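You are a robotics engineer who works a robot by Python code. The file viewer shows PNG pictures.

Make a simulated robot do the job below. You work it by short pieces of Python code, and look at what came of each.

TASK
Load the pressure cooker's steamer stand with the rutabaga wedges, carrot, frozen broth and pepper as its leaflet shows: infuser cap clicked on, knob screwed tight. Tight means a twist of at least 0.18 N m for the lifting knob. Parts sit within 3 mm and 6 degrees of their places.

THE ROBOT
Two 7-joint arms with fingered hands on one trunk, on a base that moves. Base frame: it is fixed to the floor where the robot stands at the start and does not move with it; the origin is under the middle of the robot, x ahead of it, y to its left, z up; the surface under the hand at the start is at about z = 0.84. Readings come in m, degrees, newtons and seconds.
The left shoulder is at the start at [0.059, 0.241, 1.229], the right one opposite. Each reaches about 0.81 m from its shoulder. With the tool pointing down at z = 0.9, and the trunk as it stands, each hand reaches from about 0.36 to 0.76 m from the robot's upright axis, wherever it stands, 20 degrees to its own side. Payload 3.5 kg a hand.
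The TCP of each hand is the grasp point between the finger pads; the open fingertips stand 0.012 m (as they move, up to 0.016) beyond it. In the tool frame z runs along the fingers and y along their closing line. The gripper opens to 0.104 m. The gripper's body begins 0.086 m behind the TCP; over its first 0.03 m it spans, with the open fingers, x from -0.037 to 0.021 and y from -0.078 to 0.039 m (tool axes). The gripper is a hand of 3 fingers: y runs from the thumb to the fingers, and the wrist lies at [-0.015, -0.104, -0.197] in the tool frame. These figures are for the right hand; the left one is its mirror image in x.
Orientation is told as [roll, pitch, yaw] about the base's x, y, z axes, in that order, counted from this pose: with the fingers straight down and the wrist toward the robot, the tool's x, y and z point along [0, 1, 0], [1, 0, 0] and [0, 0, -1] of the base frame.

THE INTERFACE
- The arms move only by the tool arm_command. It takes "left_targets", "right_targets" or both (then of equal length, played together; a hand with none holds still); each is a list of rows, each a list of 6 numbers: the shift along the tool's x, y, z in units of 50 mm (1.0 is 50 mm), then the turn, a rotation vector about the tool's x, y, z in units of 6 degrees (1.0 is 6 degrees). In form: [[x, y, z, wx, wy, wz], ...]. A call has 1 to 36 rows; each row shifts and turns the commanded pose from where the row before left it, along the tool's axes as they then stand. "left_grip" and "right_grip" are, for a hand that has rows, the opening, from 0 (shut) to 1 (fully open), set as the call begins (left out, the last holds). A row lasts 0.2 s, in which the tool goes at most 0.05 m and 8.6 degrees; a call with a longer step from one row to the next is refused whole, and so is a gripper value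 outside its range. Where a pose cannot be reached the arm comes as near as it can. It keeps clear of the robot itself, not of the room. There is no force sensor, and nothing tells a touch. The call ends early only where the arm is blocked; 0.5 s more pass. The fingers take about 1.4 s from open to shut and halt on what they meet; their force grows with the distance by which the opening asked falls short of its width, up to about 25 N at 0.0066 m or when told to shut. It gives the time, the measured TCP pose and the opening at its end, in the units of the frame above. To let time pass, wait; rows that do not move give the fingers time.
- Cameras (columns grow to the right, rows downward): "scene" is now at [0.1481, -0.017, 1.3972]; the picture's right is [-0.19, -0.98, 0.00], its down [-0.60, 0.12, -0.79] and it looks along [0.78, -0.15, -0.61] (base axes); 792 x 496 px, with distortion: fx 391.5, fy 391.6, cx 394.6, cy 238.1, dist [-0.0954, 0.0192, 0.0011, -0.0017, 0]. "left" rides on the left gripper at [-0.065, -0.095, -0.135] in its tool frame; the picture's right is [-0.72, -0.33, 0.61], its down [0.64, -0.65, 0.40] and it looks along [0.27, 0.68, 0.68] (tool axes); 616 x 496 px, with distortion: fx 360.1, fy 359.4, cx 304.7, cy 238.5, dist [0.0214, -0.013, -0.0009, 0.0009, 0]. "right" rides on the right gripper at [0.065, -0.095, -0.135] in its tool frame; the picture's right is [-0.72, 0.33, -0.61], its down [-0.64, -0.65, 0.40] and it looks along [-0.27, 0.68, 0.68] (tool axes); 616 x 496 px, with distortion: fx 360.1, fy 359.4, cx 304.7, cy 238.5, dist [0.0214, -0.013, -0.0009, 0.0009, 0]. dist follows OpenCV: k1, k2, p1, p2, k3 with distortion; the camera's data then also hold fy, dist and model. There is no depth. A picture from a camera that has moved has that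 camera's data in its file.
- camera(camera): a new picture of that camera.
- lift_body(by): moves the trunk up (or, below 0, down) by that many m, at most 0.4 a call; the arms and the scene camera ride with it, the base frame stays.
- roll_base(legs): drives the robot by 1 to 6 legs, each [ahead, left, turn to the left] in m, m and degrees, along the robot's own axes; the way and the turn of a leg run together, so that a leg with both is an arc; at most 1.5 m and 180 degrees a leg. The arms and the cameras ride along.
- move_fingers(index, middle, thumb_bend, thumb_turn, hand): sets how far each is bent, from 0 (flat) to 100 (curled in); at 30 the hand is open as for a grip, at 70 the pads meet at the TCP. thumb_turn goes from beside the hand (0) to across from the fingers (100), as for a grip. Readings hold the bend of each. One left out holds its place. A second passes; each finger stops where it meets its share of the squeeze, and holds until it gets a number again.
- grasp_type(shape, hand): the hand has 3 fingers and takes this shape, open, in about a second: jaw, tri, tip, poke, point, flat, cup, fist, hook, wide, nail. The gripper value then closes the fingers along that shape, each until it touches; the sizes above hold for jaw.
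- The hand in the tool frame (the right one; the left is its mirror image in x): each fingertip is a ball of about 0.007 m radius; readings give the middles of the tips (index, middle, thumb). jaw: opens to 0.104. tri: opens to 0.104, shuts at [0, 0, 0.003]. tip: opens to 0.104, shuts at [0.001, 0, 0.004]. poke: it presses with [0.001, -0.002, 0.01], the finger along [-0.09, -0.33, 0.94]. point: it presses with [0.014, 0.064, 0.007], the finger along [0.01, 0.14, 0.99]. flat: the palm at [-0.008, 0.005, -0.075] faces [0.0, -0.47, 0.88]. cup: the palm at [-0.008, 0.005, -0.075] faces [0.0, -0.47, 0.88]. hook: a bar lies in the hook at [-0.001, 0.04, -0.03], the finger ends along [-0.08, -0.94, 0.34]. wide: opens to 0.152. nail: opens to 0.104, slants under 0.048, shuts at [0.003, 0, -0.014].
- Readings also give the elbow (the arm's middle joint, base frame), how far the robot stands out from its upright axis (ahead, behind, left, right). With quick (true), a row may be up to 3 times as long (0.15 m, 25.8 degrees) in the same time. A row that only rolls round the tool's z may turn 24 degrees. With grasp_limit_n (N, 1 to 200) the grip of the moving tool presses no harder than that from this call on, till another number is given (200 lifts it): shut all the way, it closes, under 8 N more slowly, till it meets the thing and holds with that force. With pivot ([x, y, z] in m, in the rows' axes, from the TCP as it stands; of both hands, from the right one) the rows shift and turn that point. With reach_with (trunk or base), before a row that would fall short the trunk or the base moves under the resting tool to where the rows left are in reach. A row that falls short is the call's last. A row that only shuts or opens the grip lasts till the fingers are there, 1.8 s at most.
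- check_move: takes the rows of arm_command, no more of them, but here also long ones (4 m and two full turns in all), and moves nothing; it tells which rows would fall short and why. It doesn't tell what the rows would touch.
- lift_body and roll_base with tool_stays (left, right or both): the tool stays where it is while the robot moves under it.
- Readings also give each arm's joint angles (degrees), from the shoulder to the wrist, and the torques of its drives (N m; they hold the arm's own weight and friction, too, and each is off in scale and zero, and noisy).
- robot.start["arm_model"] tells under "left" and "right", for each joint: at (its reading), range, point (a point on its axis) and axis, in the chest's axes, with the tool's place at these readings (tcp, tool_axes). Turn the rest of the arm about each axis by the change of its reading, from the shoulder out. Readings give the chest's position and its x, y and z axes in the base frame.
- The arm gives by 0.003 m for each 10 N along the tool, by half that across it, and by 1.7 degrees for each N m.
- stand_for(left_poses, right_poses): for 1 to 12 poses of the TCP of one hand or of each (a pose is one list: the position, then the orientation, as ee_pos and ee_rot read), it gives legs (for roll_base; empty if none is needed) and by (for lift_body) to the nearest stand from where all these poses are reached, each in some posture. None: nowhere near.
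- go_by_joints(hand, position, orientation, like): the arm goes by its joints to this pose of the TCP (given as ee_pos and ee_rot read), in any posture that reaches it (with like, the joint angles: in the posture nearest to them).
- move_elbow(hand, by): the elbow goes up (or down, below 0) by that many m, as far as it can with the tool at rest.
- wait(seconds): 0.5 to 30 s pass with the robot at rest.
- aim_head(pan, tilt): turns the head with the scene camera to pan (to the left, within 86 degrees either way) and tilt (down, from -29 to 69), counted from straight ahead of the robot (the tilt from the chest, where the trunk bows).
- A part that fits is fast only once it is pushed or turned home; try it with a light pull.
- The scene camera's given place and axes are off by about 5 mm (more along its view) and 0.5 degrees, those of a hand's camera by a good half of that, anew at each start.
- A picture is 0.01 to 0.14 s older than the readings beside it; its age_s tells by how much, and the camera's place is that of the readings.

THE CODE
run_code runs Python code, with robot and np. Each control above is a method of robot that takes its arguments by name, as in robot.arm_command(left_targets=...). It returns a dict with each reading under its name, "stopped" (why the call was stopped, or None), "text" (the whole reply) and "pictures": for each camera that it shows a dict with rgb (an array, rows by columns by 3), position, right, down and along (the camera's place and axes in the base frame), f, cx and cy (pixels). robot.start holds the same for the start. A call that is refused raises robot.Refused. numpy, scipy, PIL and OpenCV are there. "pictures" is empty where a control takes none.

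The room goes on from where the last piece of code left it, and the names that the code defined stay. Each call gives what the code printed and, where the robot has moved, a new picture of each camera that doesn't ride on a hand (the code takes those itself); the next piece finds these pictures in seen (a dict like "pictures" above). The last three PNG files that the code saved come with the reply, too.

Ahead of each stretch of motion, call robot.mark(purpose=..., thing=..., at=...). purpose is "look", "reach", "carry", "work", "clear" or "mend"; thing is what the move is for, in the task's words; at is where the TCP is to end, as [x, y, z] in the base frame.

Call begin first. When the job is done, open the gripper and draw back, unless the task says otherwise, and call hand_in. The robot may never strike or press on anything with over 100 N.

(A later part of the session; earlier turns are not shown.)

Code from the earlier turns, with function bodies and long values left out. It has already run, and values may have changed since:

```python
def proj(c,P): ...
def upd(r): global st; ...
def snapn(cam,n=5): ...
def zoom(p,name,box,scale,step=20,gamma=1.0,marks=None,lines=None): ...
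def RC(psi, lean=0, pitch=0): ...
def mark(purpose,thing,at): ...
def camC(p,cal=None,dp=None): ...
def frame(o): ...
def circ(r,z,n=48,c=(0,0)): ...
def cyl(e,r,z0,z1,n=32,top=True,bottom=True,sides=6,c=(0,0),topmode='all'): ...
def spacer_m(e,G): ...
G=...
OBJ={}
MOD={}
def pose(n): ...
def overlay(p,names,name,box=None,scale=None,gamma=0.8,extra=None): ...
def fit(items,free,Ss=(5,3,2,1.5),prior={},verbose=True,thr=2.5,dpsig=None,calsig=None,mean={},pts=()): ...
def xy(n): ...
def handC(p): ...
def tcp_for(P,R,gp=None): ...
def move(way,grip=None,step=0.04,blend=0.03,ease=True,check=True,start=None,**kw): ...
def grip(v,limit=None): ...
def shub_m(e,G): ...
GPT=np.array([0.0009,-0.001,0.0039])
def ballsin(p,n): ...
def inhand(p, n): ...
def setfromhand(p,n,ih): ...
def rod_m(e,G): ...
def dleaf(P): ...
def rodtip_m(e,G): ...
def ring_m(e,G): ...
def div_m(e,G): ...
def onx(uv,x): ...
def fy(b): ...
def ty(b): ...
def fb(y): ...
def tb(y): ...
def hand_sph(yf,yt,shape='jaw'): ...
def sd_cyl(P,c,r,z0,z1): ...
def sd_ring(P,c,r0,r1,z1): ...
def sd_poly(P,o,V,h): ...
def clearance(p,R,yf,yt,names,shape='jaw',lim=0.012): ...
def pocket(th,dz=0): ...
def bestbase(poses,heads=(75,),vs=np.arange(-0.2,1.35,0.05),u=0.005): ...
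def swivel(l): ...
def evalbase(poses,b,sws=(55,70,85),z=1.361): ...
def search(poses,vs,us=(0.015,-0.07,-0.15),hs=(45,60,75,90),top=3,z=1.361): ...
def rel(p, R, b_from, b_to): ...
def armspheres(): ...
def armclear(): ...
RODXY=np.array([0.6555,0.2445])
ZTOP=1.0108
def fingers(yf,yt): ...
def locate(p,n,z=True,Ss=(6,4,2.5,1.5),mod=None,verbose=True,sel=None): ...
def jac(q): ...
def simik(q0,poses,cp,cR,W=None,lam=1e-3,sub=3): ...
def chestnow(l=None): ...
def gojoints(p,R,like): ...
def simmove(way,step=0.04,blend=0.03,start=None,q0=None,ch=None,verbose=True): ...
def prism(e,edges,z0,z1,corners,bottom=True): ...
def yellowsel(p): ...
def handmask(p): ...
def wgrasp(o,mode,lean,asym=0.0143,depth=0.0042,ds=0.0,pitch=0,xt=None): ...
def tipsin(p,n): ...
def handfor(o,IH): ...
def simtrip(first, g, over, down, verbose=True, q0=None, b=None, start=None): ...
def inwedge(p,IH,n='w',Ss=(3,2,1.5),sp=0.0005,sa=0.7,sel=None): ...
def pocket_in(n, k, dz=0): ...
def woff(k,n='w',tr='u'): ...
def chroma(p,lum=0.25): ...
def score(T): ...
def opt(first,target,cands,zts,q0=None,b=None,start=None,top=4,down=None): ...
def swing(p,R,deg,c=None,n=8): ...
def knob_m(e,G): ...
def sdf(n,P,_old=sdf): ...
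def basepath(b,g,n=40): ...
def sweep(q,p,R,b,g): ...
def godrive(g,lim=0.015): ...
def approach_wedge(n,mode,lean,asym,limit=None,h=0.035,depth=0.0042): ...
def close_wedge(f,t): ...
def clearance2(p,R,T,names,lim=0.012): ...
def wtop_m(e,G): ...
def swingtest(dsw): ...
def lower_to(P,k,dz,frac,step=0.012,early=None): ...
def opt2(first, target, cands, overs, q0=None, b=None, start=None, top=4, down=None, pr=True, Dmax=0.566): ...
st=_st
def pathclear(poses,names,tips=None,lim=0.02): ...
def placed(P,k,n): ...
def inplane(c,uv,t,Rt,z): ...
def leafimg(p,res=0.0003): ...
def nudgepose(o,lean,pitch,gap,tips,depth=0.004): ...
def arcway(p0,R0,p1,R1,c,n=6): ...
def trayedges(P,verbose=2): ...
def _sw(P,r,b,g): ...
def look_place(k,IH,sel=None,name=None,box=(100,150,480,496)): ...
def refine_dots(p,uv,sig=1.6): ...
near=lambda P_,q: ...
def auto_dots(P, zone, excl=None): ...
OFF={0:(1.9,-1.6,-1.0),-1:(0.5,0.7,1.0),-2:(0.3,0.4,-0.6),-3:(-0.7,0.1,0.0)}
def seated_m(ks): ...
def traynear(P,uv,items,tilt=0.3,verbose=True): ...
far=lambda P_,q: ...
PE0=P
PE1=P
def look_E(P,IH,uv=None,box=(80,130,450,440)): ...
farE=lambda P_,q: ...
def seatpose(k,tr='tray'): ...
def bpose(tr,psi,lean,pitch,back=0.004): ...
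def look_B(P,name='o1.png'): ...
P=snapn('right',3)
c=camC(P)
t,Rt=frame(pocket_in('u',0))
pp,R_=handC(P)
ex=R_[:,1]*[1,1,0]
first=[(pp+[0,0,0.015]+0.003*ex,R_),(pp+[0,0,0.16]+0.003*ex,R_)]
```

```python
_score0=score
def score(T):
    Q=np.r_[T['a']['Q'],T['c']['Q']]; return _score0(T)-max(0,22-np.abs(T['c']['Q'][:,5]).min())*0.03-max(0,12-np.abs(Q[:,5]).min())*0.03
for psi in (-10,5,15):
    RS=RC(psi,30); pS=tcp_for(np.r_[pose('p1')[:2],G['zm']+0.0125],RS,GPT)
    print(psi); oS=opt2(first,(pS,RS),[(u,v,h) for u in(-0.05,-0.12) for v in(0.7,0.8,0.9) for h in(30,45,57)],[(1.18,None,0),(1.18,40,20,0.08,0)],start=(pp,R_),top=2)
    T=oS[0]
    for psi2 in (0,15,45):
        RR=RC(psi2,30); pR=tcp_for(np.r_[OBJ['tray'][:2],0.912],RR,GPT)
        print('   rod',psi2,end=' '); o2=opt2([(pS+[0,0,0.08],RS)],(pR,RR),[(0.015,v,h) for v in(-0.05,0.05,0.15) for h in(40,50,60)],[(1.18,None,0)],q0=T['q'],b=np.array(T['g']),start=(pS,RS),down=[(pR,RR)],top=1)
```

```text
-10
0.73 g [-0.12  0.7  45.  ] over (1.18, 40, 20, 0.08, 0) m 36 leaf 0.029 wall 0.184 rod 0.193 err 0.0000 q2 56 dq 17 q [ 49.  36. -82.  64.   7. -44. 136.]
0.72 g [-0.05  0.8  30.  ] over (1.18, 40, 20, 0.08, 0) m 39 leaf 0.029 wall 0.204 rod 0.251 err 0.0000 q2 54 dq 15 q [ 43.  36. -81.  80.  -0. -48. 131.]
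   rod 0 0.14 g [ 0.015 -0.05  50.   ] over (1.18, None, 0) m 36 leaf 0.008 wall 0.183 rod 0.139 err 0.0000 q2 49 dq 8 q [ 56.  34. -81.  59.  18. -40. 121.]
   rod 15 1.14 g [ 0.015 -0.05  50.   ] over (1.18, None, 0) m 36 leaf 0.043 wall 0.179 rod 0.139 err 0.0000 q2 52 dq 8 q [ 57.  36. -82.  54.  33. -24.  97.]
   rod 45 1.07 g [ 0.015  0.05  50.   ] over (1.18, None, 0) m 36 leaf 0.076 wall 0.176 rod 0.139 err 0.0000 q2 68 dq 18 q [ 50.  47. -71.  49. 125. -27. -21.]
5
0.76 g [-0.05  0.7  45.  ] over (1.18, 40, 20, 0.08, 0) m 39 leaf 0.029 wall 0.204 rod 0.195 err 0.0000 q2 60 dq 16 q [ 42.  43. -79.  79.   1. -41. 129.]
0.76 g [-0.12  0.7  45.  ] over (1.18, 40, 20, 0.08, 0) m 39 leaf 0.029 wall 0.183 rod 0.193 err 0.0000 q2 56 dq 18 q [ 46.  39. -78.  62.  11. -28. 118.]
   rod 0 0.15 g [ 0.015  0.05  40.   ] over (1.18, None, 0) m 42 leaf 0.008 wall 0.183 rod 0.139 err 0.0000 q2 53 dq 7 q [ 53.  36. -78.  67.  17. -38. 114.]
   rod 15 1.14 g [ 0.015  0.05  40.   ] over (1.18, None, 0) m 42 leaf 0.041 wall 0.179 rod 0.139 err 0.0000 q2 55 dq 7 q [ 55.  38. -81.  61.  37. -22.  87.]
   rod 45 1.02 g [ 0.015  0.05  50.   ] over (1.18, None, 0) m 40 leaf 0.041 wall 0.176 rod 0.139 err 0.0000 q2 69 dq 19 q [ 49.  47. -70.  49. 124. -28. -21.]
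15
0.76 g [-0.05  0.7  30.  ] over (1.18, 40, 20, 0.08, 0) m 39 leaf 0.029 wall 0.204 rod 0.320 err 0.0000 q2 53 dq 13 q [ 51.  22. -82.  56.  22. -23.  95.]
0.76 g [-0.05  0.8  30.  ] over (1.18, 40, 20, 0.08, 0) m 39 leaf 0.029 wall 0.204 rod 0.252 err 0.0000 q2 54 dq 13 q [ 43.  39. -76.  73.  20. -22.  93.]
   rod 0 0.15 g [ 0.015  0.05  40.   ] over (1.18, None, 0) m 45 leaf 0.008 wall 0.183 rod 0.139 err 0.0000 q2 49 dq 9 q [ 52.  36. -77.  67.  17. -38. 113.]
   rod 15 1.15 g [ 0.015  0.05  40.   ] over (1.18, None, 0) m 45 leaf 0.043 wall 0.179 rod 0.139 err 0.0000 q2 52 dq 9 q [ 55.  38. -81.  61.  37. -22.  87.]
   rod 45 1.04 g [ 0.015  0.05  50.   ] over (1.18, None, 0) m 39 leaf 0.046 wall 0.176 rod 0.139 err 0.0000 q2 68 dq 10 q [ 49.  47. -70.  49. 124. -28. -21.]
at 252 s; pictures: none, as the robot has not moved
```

```python
RS=RC(5,30); pS=tcp_for(np.r_[pose('p1')[:2],G['zm']+0.0125],RS,GPT)
T=opt2(first,(pS,RS),[(-0.05,0.72,45)],[(1.18,30,25,0.06,0)],start=(pp,R_))[0]
print(pathclear(T['a']['poses'][1:],['rod','hub']))
mark('clear','rutabaga wedge',T['way'][-1][0])
move(T['way'],step=0.04,blend=0.04,start=(pp,R_))
PB1=snapn('right',3)
mark('reach','black spacer',pS)
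godrive(T['g'])
upd(robot.grasp_type(shape='tip',hand='right'))
a=simmove([(pS+[0,0,0.12],RS),(pS,RS)],step=0.045)
move([(pS+[0,0,0.12],RS),(pS+[0,0,0.03],RS)],step=0.045,grip=0.36,grasp_limit_n=10)
P=snapn('right',3); OBJ['s']=list(pose('p1'))[:4]; MOD['s']=spacer_m; locate(P,'s'); print(pose('p1'),st['right_fingertips'])
overlay(P,['s'],'o1.png',box=(150,180,450,450),scale=4)
```

```text
0.75 g [-0.05  0.72 45.  ] over (1.18, 30, 25, 0.06, 0) m 38 leaf 0.029 wall 0.204 rod 0.188 err 0.0000 q2 65 dq 12 q [ 41.  46. -80.  82.  -0. -40. 131.]
[]
rows 16 err mm [-1.7 -6.2 -0.6] (reading [-3.4 -3.8 -1.1] ) deg [ 0.29 -0.25 -0.06] gap 0.0449 elbow [ 0.514 -0.069  1.338] q [82.2, 66.2, -78.0, 96.9, 72.2, -51.4, 58.0]
sweep clearance leaf, wall, rod [0.063 0.263 0.186]
base [-0.04   0.703 44.2  ]
sim q [ 45.  43. -83.  82.   1. -43. 132.] err 0.0000 margin 37 (j4) leaf 0.034 wall 0.248 q2max 66 dq 14 elb [0.4  0.54 1.18]
rows 8 err mm [-0.  -2.   1.5] (reading [0.9 0.2 1.5] ) deg [-0.23 -0.22 -0.04] gap 0.0389 elbow [0.411 0.529 1.196] q [46.8, 46.5, -83.0, 88.8, 4.3, -46.8, 129.6]
s0=516.64(0.59) s1=893.42(0.26) s2=851.70(0.99)
  n,med 109:s:12:0.28
[0.517  0.8946 0.8515 0.    ] [[-0.0003, 0.026, 0.0038], [-0.0089, -0.0036, -0.047], [0.0002, -0.0262, 0.0033]]
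at 264 s; pictures: scene, o1.png
```

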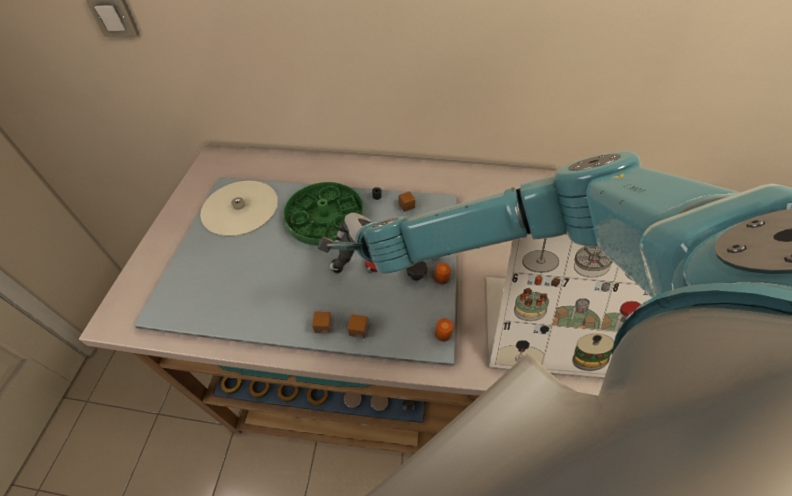

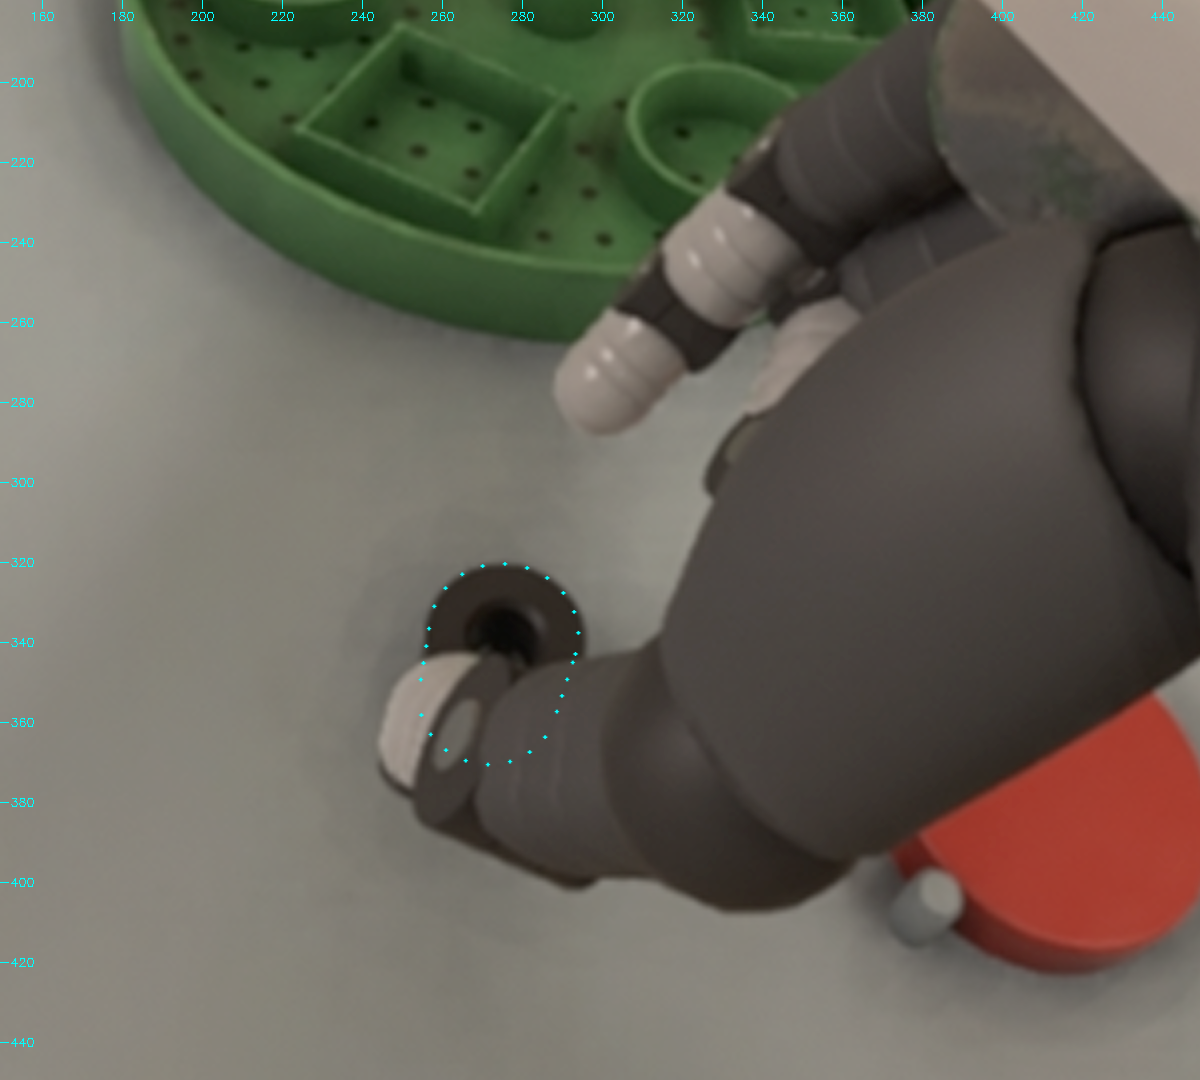

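```python
G['p_i']=0.0052
def spacer2_m(e,G):
    out=cyl(e,G['p_r'],0,G['p_h'],24,sides=4,topmode='far'); return out
OBJ['s0']=[0.515,0.8935,G['zm'],0]; OBJ['s1']=[0.516,0.894,G['zm'],0]; MOD['s0']=MOD['s1']=spacer_m
fit([(PE0,'s0'),(PE1,'s1'),(P,'s')],['p_r','p_h',('s0',0),('s0',1),('s1',0),('s1',1),('s',0),('s',1)],Ss=(5,3,2,1.5))
overlay(PE1,['s1'],'o2.png',box=(160,140,250,230),scale=10,gamma=0.5)
pS=tcp_for(pose('s')[:3]+[0,0,0.0125],RS,GPT)
move([(pS+[0,0,0.012],RS),(pS,RS)],step=0.012,start=handC(P))
P=snapn('right',3); locate(P,'s',Ss=(4,2.5,1.5)); ballsin(P,'s')
overlay(P,['s'],'o1.png',box=(200,220,400,400),scale=6,gamma=0.6)
```

```text
p_r=10.67(0.08) p_h=20.24(0.28) s00=515.19(0.18) s01=892.51(0.12) s10=515.79(0.21) s11=893.48(0.10) s0=515.96(0.20) s1=892.87(0.15)
  n,med 95:s0:26:0.04 96:s1:26:0.06 109:s:11:0.02
rows 4 err mm [-1.2  2.7 -0.9] (reading [ 0.2  3.8 -0.7] ) deg [ 0.25  0.33 -0.07] gap 0.0389 elbow [0.397 0.537 1.18 ] q [43.5, 43.0, -82.0, 81.9, 0.5, -42.5, 131.8]
s0=515.37(0.51) s1=894.15(0.18) s2=852.14(0.74)
  n,med 110:s:19:0.06
  index s,y,h [ 0.4 26.5 10.5]
  middle s,y,h [-32.6  -2.9  50.2]
  thumb s,y,h [  0.6 -25.7  11.4]
at 265 s; pictures: scene, o2.png, o1.png
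```

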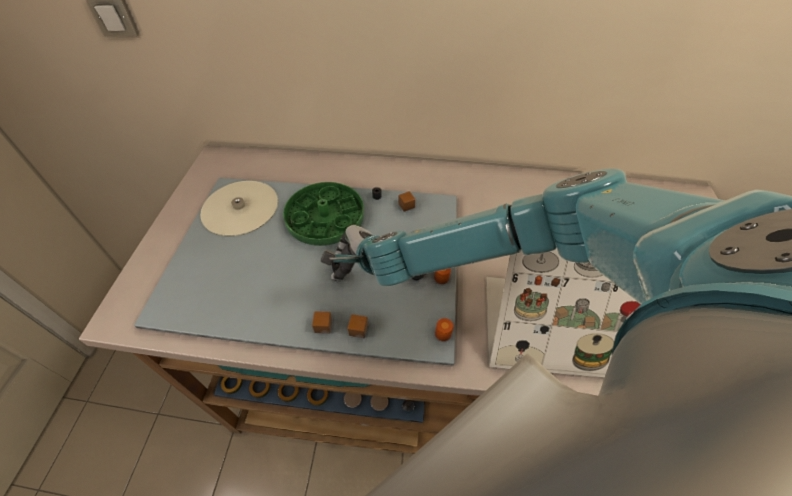

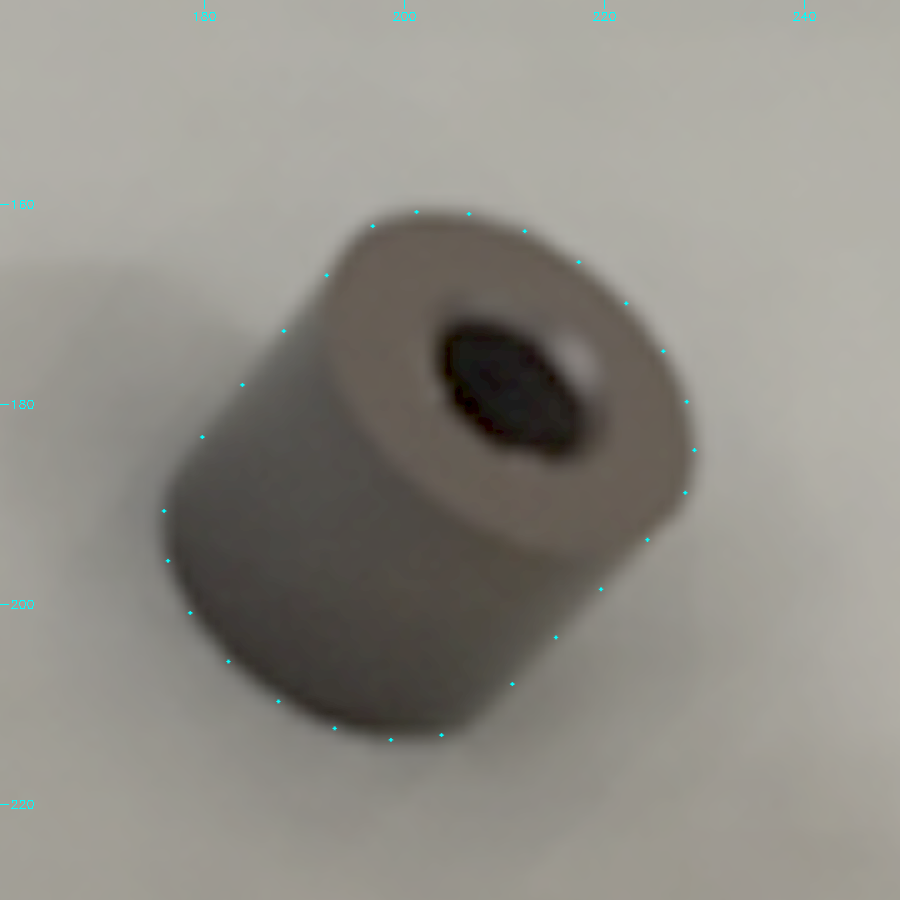

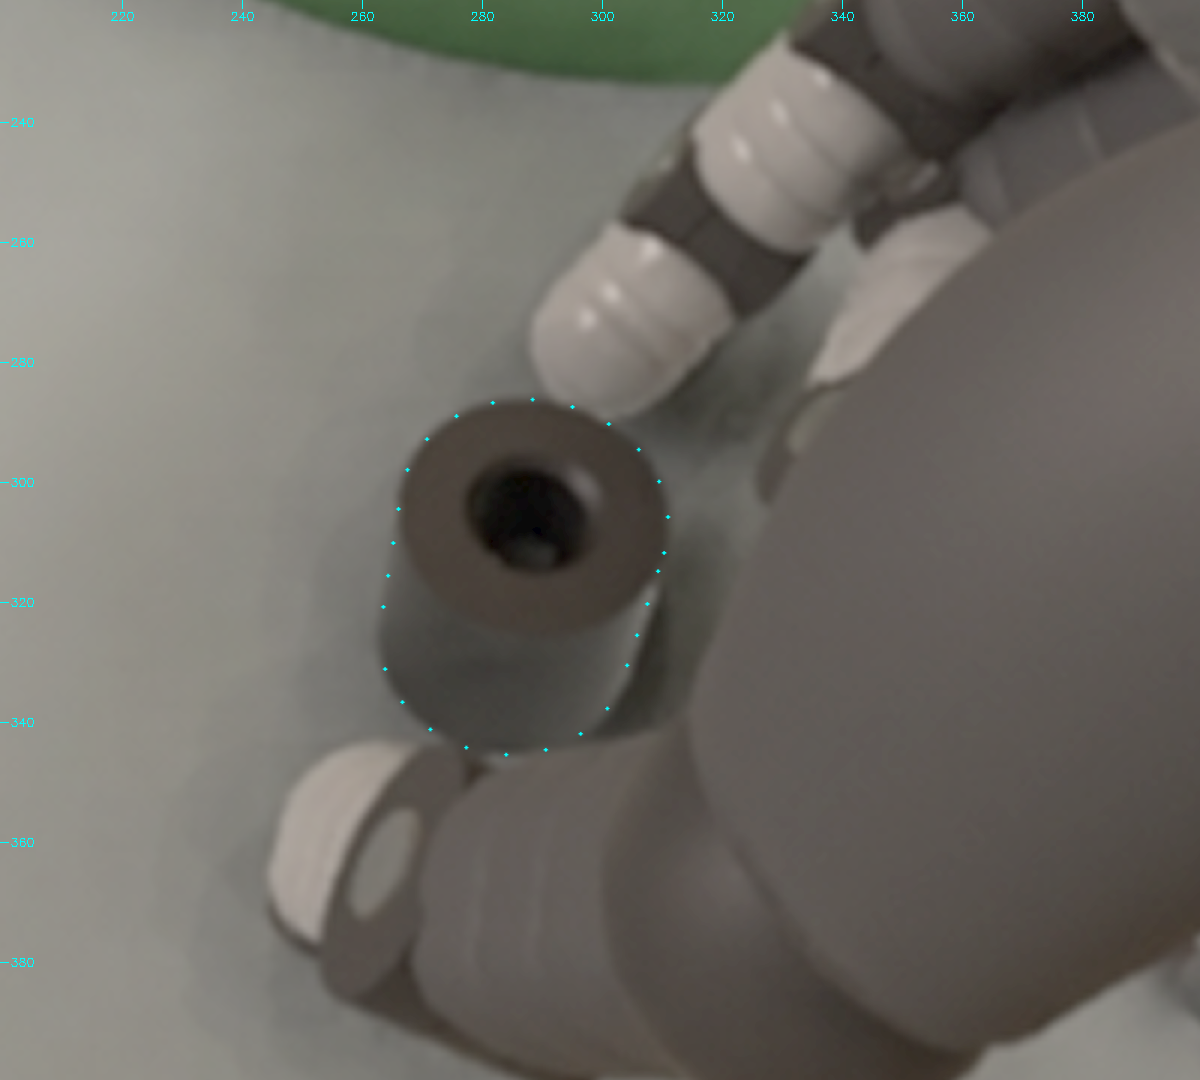

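```python
grip(0.0,10)
P=snapn('right',3); z=OBJ['s'][2]; OBJ['s']=list(pose('s'))[:4]+[0,0]
S5=[('s',0),('s',1),('s',2),('s',4),('s',5)]
fit([(P,'s')],S5,Ss=(5,3,2,1.5),prior={('s',2):0.0004,('s',4):1,('s',5):1},mean={('s',2):z}); ballsin(P,'s'); IH=inhand(P,'s'); PS0=P
overlay(P,['s'],'o1.png',box=(200,220,400,400),scale=6,gamma=0.6)
```

```text
gap 0.0197 bend [64.0, 94.0, 62.0, 100.0] tips [[0.0006, 0.0158, 0.0044], [-0.0089, -0.0029, -0.048], [0.0014, -0.0168, 0.0016]]
s0=515.47(0.54) s1=893.88(0.27) s2=852.15(0.39) s4=0.05(0.79) s5=0.04(0.98)
  n,med 111:s:11:0.18
  index s,y,h [ 1.6 16.2 10.6]
  middle s,y,h [-33.   -2.3  51.2]
  thumb s,y,h [  0.9 -16.3  13.6]
at 266 s; pictures: scene, o1.png
```

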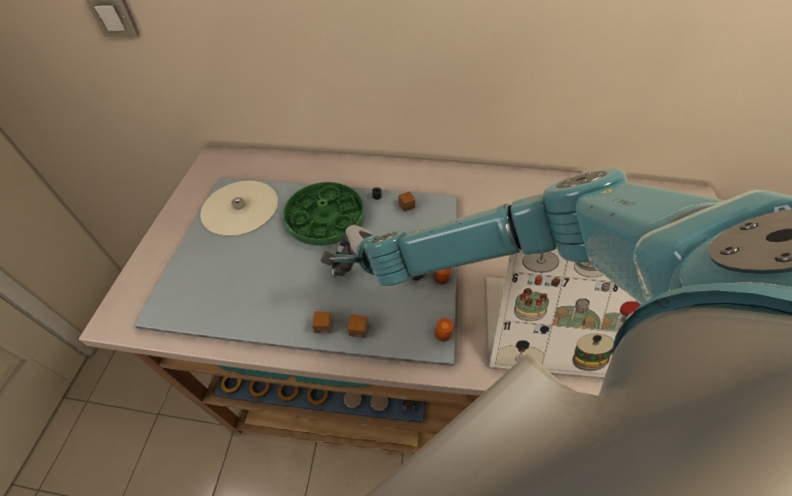

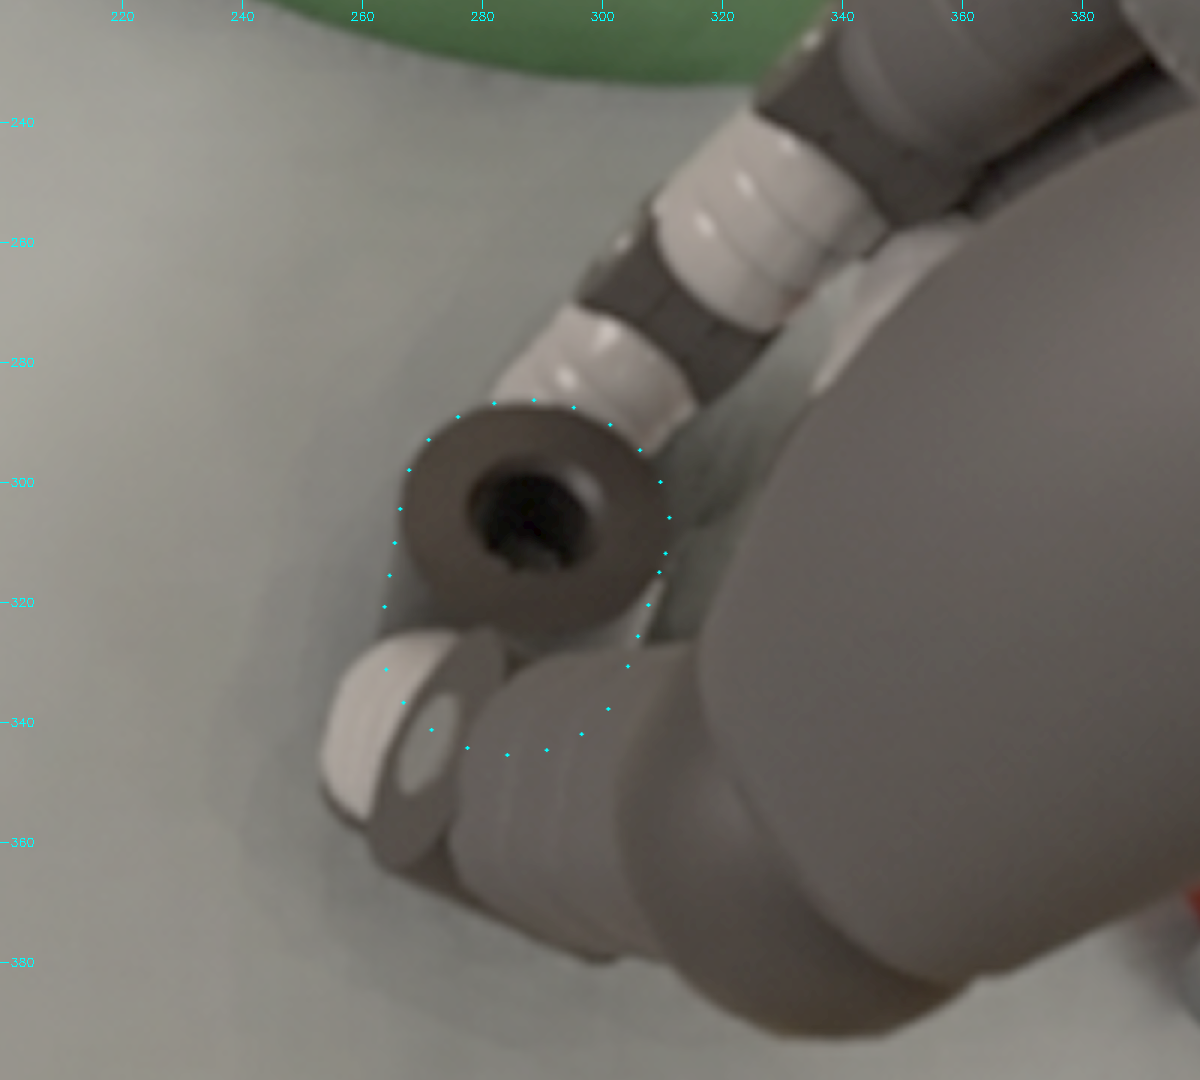

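```python
pp,R_=handC(P)
def spose(xy,z,psi,IH):   # hand pose for a round part upright at xy,z with the hand heading psi
    o=np.r_[xy,z,0,0,0]; p,R=handfor(o,IH); d=psi-np.degrees(np.arctan2(R[1,1],R[0,1])); o[3]=d; return handfor(o,IH)
pR,RR=spose(OBJ['tray'][:2],0.900,45,IH)
mark('carry','black spacer',pR)
move([(pp+[0,0,0.035],R_)],step=0.012,start=(pp,R_))
P=snapn('right',3); setfromhand(P,'s',IH); PS1=P
overlay(P,['s'],'o1.png',box=(200,220,400,450),scale=5,gamma=0.6); print(st['right_finger_gap'],st['right_fingertips'])
pp,R_=handC(P); HELD=[0.025]
for psi in (15,25,45):
    pR,RR=spose(OBJ['tray'][:2],0.900,psi,IH)
    o2=opt2([(pp+[0,0,0.06],R_)],(pR,RR),[(0.015,v,h) for v in(-0.05,0.0,0.05,0.1) for h in(40,45,52)],[(1.18,None,0)],start=(pp,R_),down=[(pR,RR)],top=2)
```

```text
rows 4 err mm [ 1.   0.4 -1.7] (reading [ 1.5  0.9 -1.4] ) deg [ 0.05  0.02 -0.03] gap 0.0167 elbow [0.413 0.527 1.198] q [47.2, 46.7, -83.1, 89.3, 5.0, -46.8, 129.6]
0.0167 [[0.0006, 0.0158, 0.0044], [-0.0098, -0.0028, -0.0578], [-0.0001, -0.0165, 0.0026]]
1.16 g [ 0.015  0.    45.   ] over (1.18, None, 0) m 42 leaf 0.041 wall 0.179 rod 0.144 err 0.0000 q2 55 dq 7 q [ 56.  37. -83.  58.  34. -23.  94.]
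1.15 g [ 0.015  0.05  45.   ] over (1.18, None, 0) m 40 leaf 0.041 wall 0.179 rod 0.144 err 0.0001 q2 61 dq 7 q [ 53.  46. -82.  68.  30. -23.  99.]
0.93 g [ 0.015  0.    40.   ] over (1.18, None, 0) m 37 leaf 0.041 wall 0.178 rod 0.144 err 0.0000 q2 52 dq 11 q [ 60.  25. -84.  39.  86. -17.  34.]
0.90 g [ 0.015 -0.05  52.   ] over (1.18, None, 0) m 42 leaf 0.041 wall 0.178 rod 0.144 err 0.0000 q2 58 dq 9 q [ 59.  39. -88.  51.  60. -14.  70.]
1.02 g [ 0.015  0.    52.   ] over (1.18, None, 0) m 39 leaf 0.041 wall 0.177 rod 0.144 err 0.0000 q2 65 dq 20 q [ 52.  41. -70.  41. 122. -28. -19.]
1.01 g [ 0.015  0.05  52.   ] over (1.18, None, 0) m 36 leaf 0.041 wall 0.177 rod 0.144 err 0.0000 q2 72 dq 21 q [ 49.  51. -73.  52. 128. -25. -21.]
at 268 s; pictures: scene, o1.png
```

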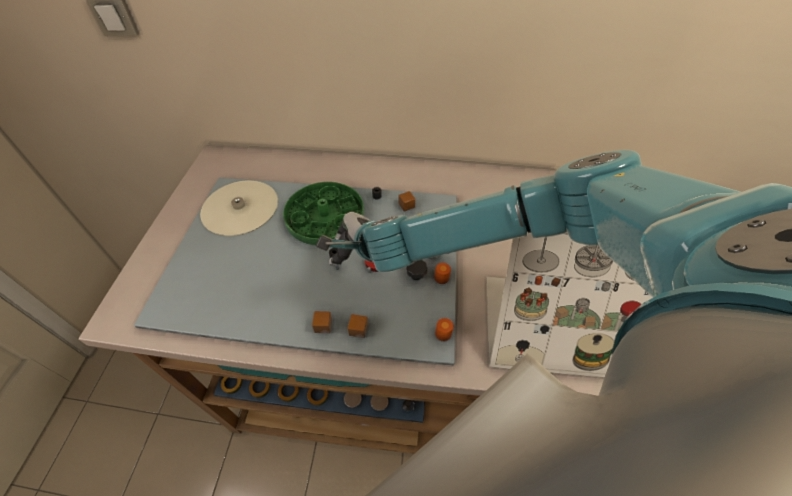

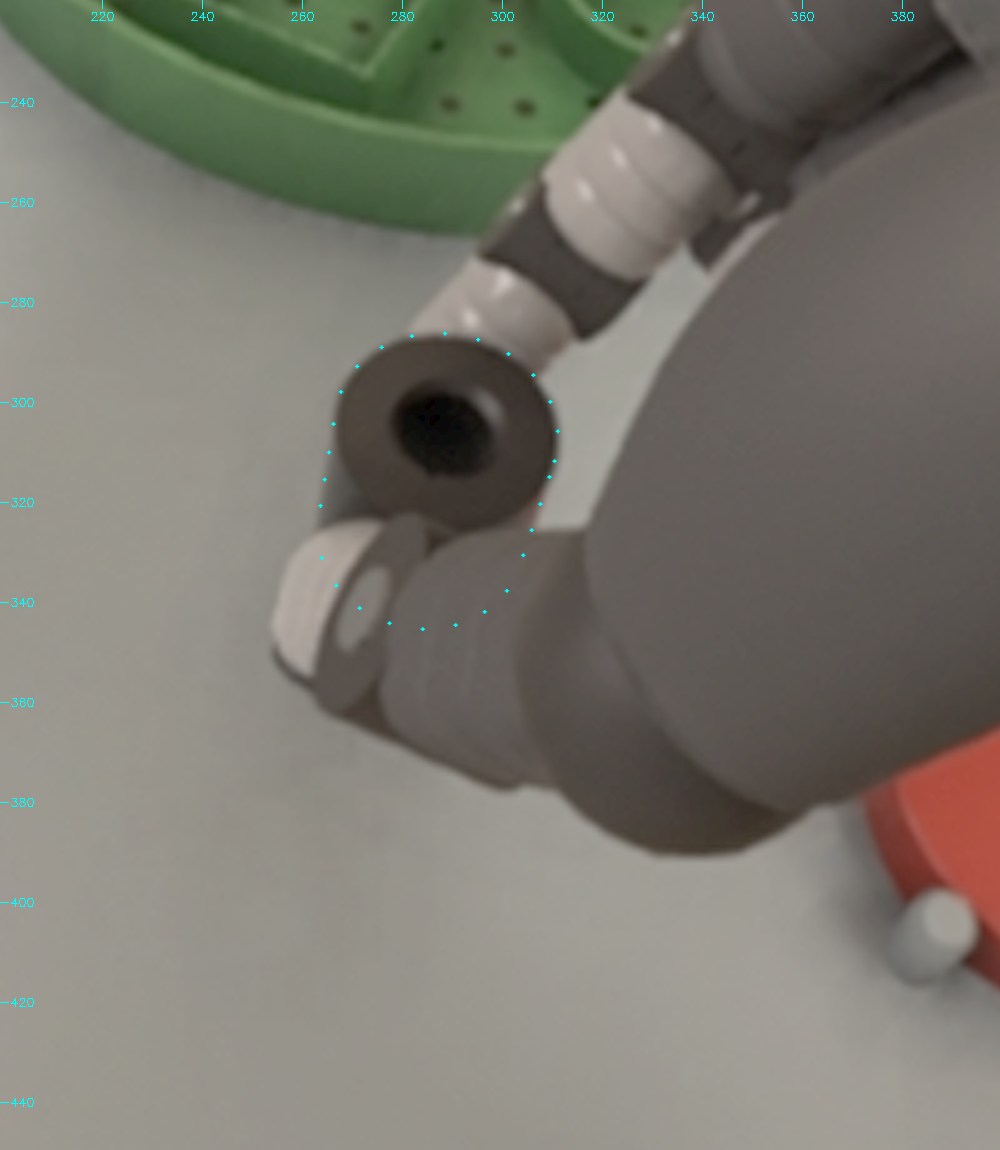

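```python
pR,RR=spose(OBJ['tray'][:2],0.900,15,IH)
T=opt2([(pp+[0,0,0.06],R_)],(pR,RR),[(0.015,0.0,45)],[(1.18,None,0)],start=(pp,R_),down=[(pR,RR)])[0]
move(T['way'],step=0.04,blend=0.05,start=(pp,R_))
godrive(T['g'])
pH,_=spose(OBJ['tray'][:2],ZTOP+0.045,15,IH)
move([(pH,RR)],step=0.035)
P=snapn('right',4); setfromhand(P,'s',IH); OBJ['u']=list(OBJ['tray']); OBJ['stand']=[OBJ['tray'][0],OBJ['tray'][1],0.8417,0,0,0]
overlay(P,['s','u',('stand',rodtip_m),('stand',rod_m),('u',shub_m)],'o1.png',box=(170,250,420,496),scale=4.5,gamma=0.7); PS2=P
```

```text
1.16 g [ 0.015  0.    45.   ] over (1.18, None, 0) m 42 leaf 0.041 wall 0.179 rod 0.144 err 0.0000 q2 55 dq 7 q [ 56.  37. -83.  58.  34. -23.  94.]
rows 9 err mm [-1.7  0.2  2.4] (reading [-1.6  1.5  3.4] ) deg [ 0.12 -0.16 -0.  ] gap 0.0184 elbow [0.451 0.54  1.326] q [81.7, 52.7, -76.7, 89.4, 56.3, -56.4, 83.4]
sweep clearance leaf, wall, rod [0.131 0.181 0.147]
base [ 0.025 -0.004 45.5  ]
rows 5 err mm [ 0.5 -2.2 -0.8] (reading [ 0.  -0.1  0. ] ) deg [ 0.2  -0.19  0.23] gap 0.0152 elbow [ 0.512 -0.158  1.283] q [70.1, 50.4, -80.3, 85.9, 44.0, -44.7, 91.5]
at 275 s; pictures: scene, o1.png
```

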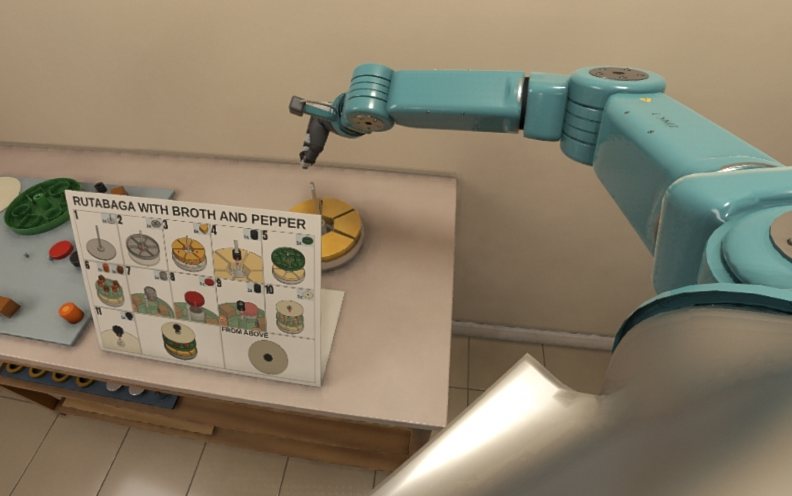

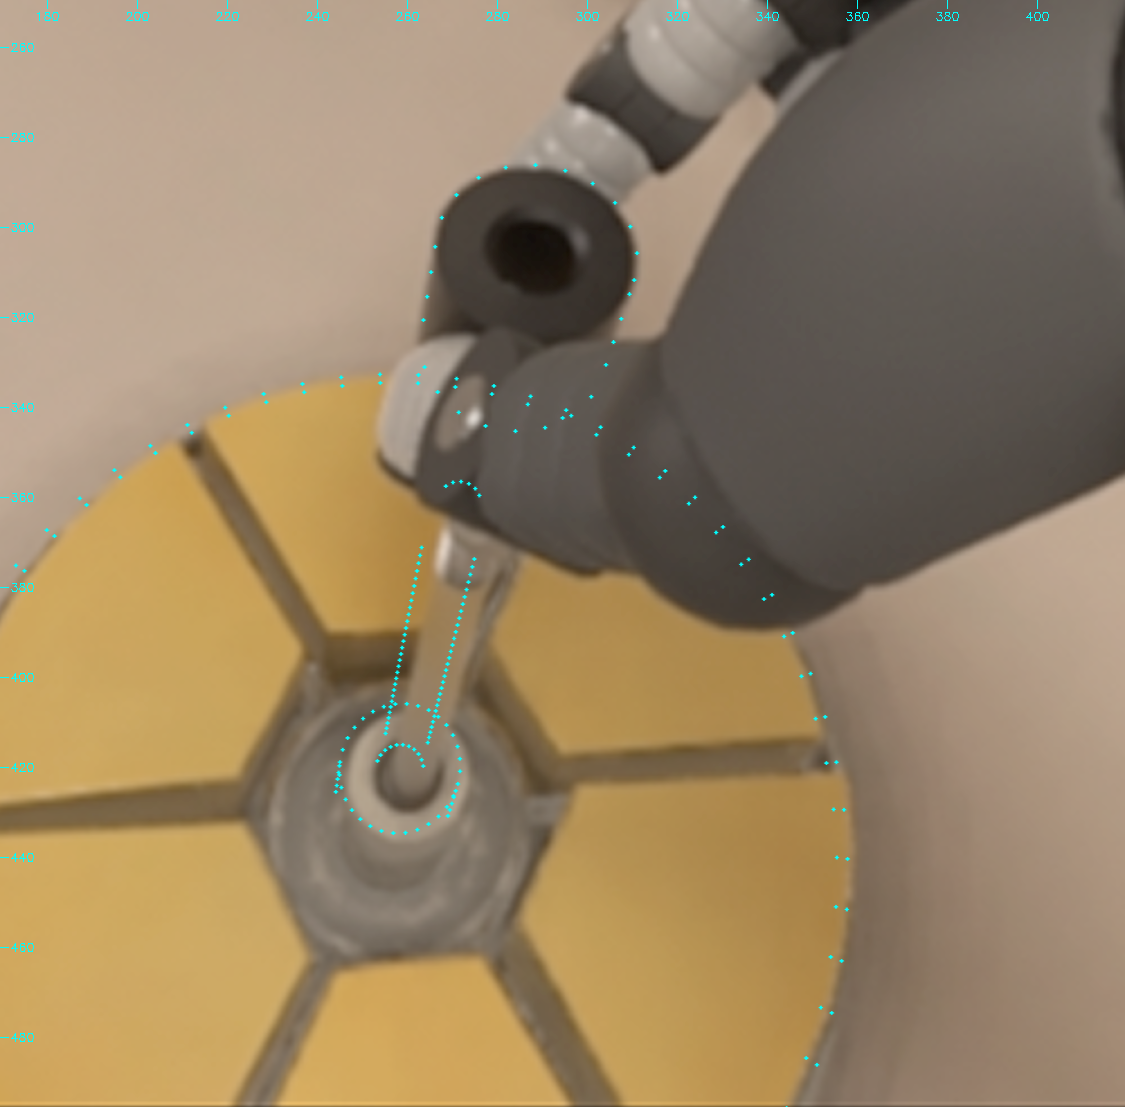

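```python
def hubtop_m(e,G):
    P_,T_,N_=circ(G['h_r'],G['h_h'],32); return [(P_,T_,np.ones(32,bool))]
def look_rod(P,IH,n='s',items=None,z1=None,box=(170,250,420,496),mod=None):
    items=items or [(seated_m([0,-1,-2,-3,-4,-5]),None),(hubtop_m,None)]
    fit([(P,'u',m,s) for m,s in items],[('u',i) for i in range(6)],Ss=(5,3,2,1.5),prior={('u',0):0.003,('u',1):0.003,('u',2):0.001,('u',3):1,('u',4):0.25,('u',5):0.25},mean={('u',2):0.8588,('u',4):0,('u',5):0})
    o=pose('u'); OBJ['stand']=[o[0],o[1],o[2]-0.0171,0,0,0]
    fit([(P,'stand',rod_m)],[('stand',0),('stand',1)],Ss=(4,2.5,1.5),prior={('stand',0):0.0007,('stand',1):0.0007})
    setfromhand(P,n,IH)
    fit([(P,n)],[(n,0),(n,1)],Ss=(2.5,1.5),prior={(n,0):0.0006,(n,1):0.0006},verbose=2)
    d=(pose(n)[:3]-np.r_[pose('stand')[:2],pose('stand')[2]+G['r_h']])*1000; print('part minus rod tip mm',d.round(2),'tilt',pose(n)[4:].round(1))
    overlay(P,[n,('stand',rod_m)]+[('u',m) for m,s in items],'o1.png',box=box,scale=4.5,gamma=0.7); return d
d=look_rod(P,IH)
```

```text
u0=656.47(0.16) u1=244.92(0.13) u2=856.63(0.35) u3=128.82(0.08) u4=-0.09(0.19) u5=-0.05(0.20)
  n,med 113:u:142:0.27 113:u:29:0.17
stand0=656.15(0.61) stand1=244.17(0.29)
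  n,med 113:stand:53:0.43
s0=656.05(0.27) s1=244.60(0.15)
part minus rod tip mm [-0.11  0.43 46.21] tilt [ 0.2 -0.2]
at 275 s; pictures: o1.png
```

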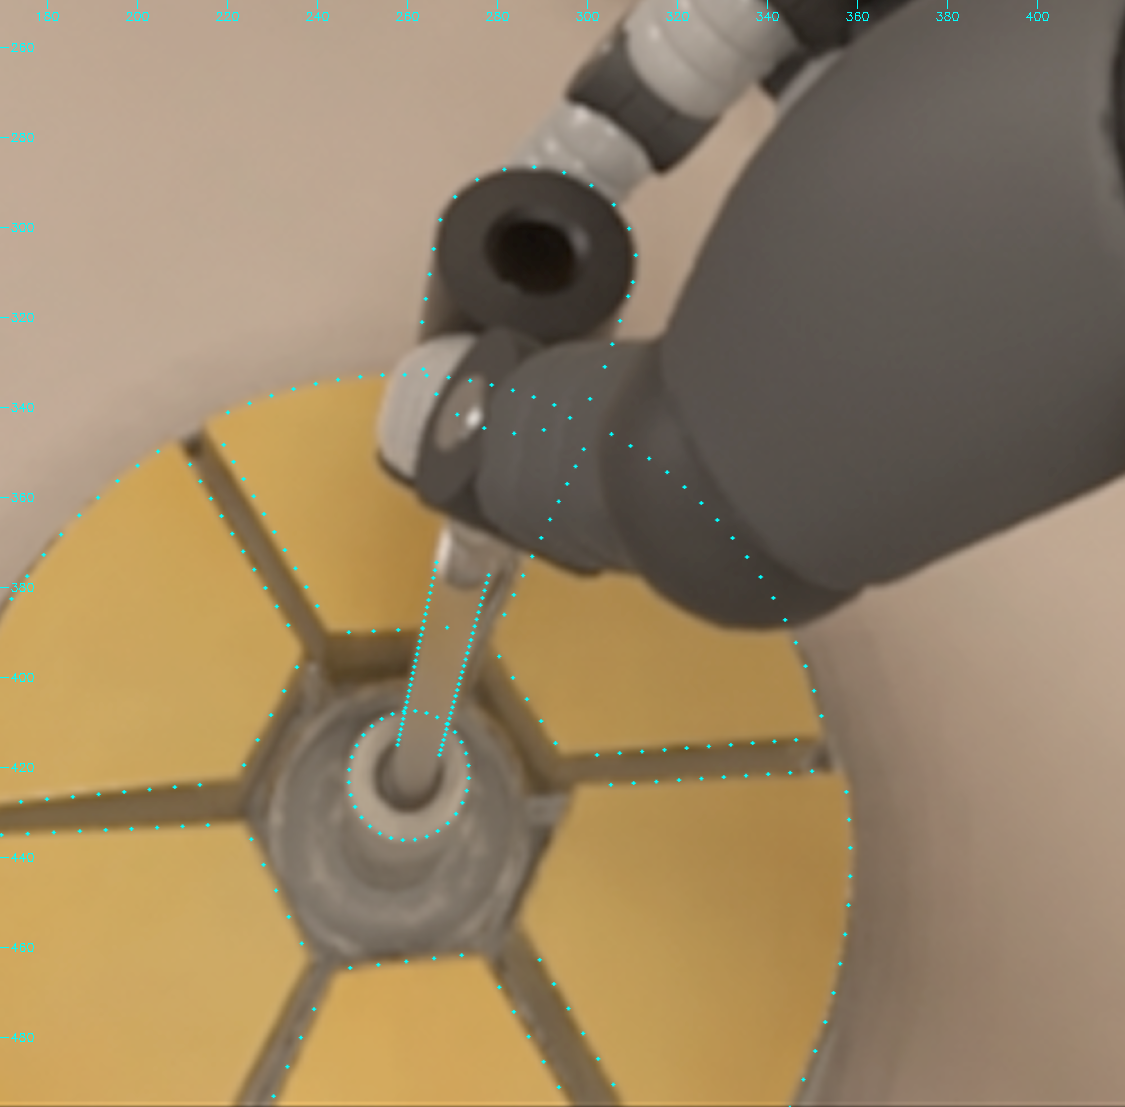

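```python
pp,R_=handC(P)
move([(pp+np.r_[-d[:2]*1e-3,-0.039],R_)],step=0.015,start=(pp,R_))
P=snapn('right',4); d=look_rod(P,IH)
Sx=snapn('scene',6); cs=camC(Sx); q=proj(cs,np.r_[pose('stand')[:2],ZTOP][None])[0]; print(q)
zoom(Sx,'z1.png',(int(q[0])-30,int(q[1])-30,int(q[0])+30,int(q[1])+30),14,step=10)
```

```text
rows 4 err mm [-1.5  0.7  1.1] (reading [-0.7  1.1  1.2] ) deg [-0.    0.11 -0.14] gap 0.0152 elbow [ 0.506 -0.148  1.263] q [65.6, 48.2, -80.1, 81.9, 39.9, -40.5, 93.1]
u0=654.55(0.14) u1=245.56(0.11) u2=858.31(0.26) u3=128.68(0.08) u4=-0.07(0.17) u5=-0.04(0.18)
  n,med 114:u:138:0.25 114:u:28:0.25
stand0=654.48(0.62) stand1=245.03(0.32)
  n,med 114:stand:27:0.56
s0=654.44(0.34) s1=244.63(0.18)
part minus rod tip mm [-0.04 -0.39  6.65] tilt [ 0.2 -0.1]
[311.0671 182.2893]
at 277 s; pictures: scene, o1.png, z1.png
```

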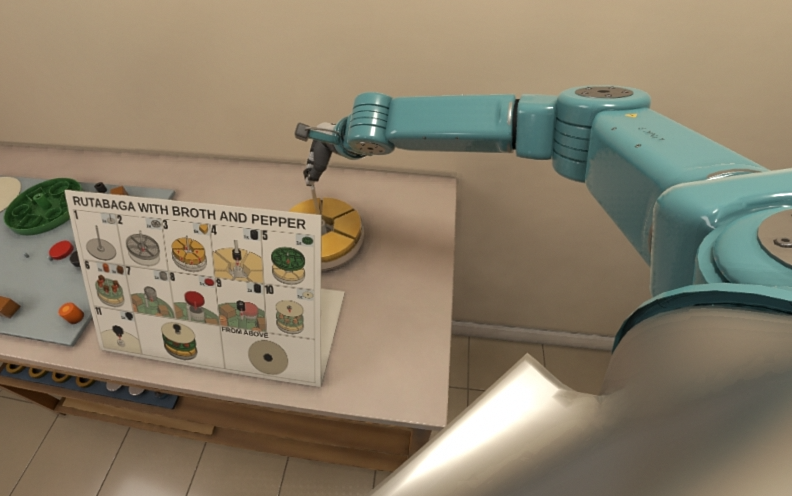

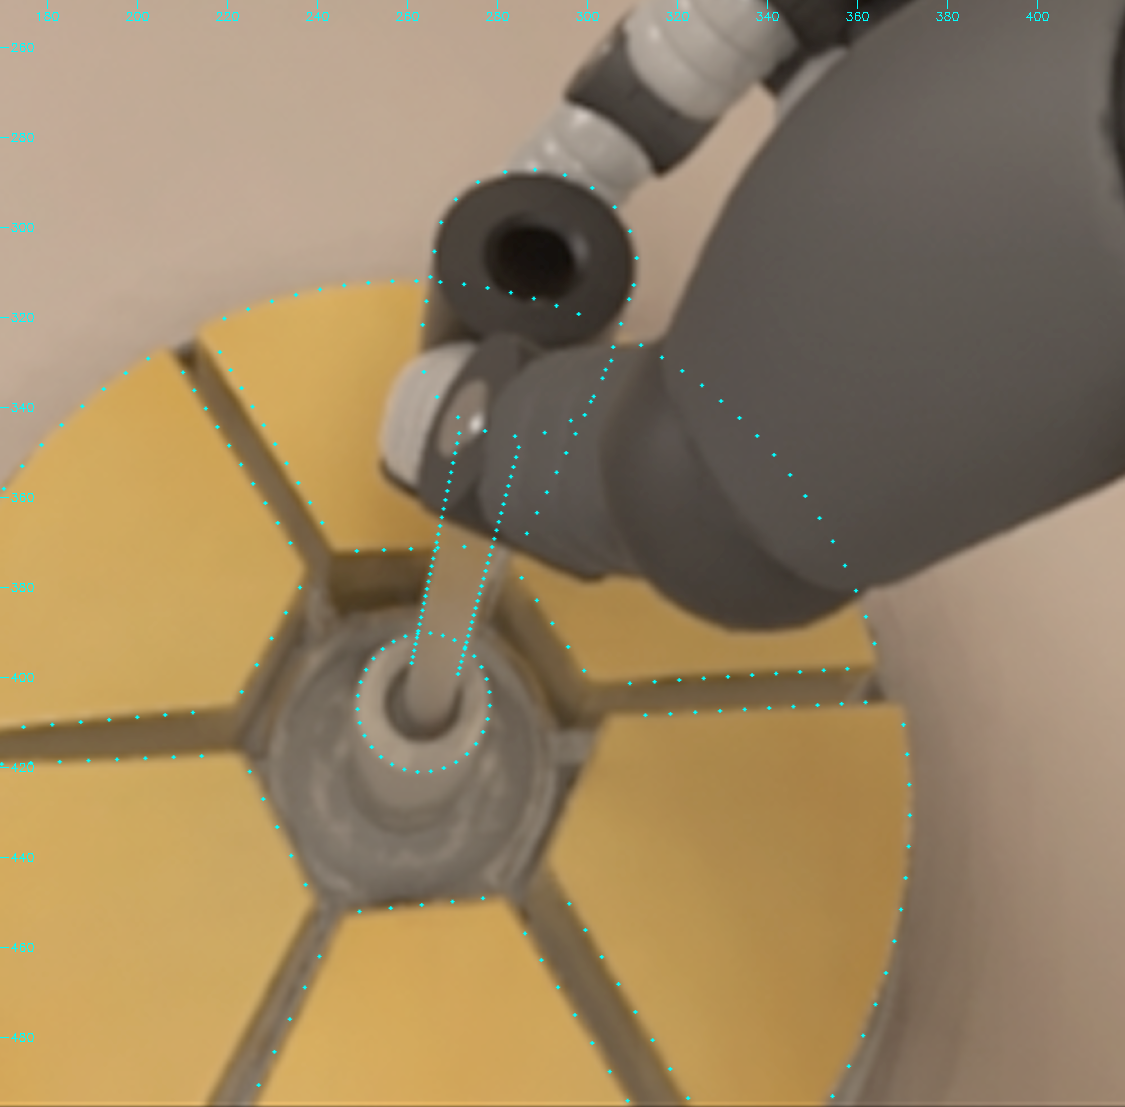

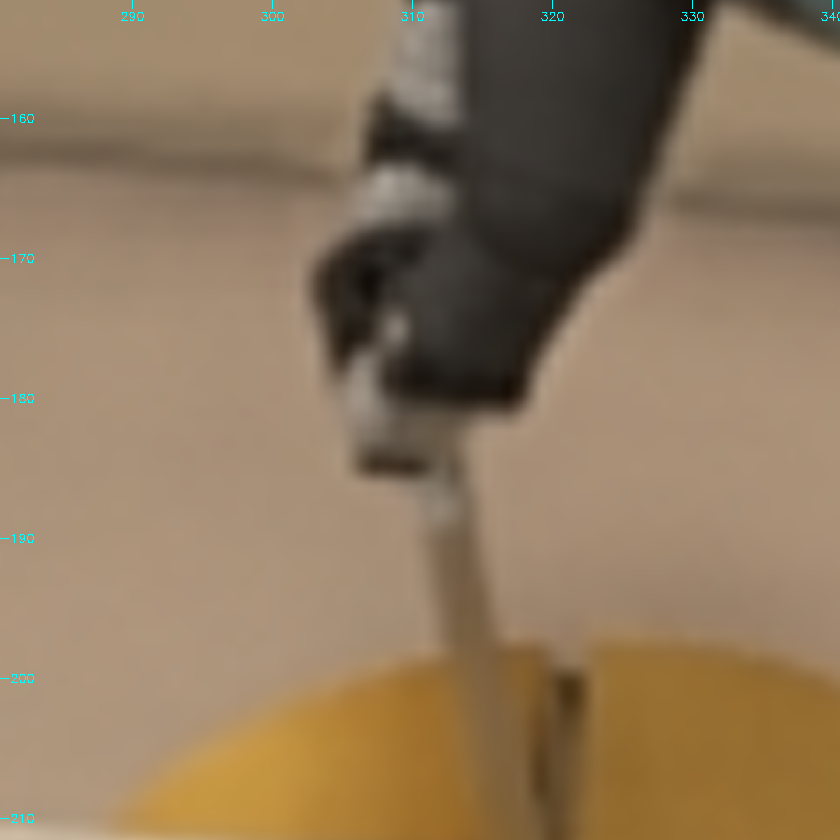

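```python
IH=inhand(P,'s'); pp,R_=handC(P); PS3=P
move([(pp+np.r_[-0.7*d[:2]*1e-3,-0.015],R_)],step=0.004,start=(pp,R_))
P=snapn('right',4); d=look_rod(P,IH); print((inhand(P,'s')[0]-IH[0])*1000)
```

```text
rows 5 err mm [-0.1  1.1 -0.5] (reading [-0.4  2.5 -0.6] ) deg [-0.04 -0.13  0.17] gap 0.0175 elbow [ 0.506 -0.146  1.254] q [64.0, 47.2, -80.0, 80.2, 38.2, -39.1, 93.9]
u0=656.03(0.14) u1=245.74(0.10) u2=857.53(0.24) u3=128.87(0.08) u4=-0.08(0.17) u5=-0.02(0.18)
  n,med 116:u:124:0.23 116:u:29:0.29
stand0=656.06(0.63) stand1=245.39(0.33)
  n,med 116:stand:15:0.34
s0=654.16(0.29) s1=245.88(0.16)
part minus rod tip mm [-1.89  0.49 -8.08] tilt [ 0.2 -0.2]
[-0.0798 -0.222  -0.0466]
at 279 s; pictures: scene, o1.png
```

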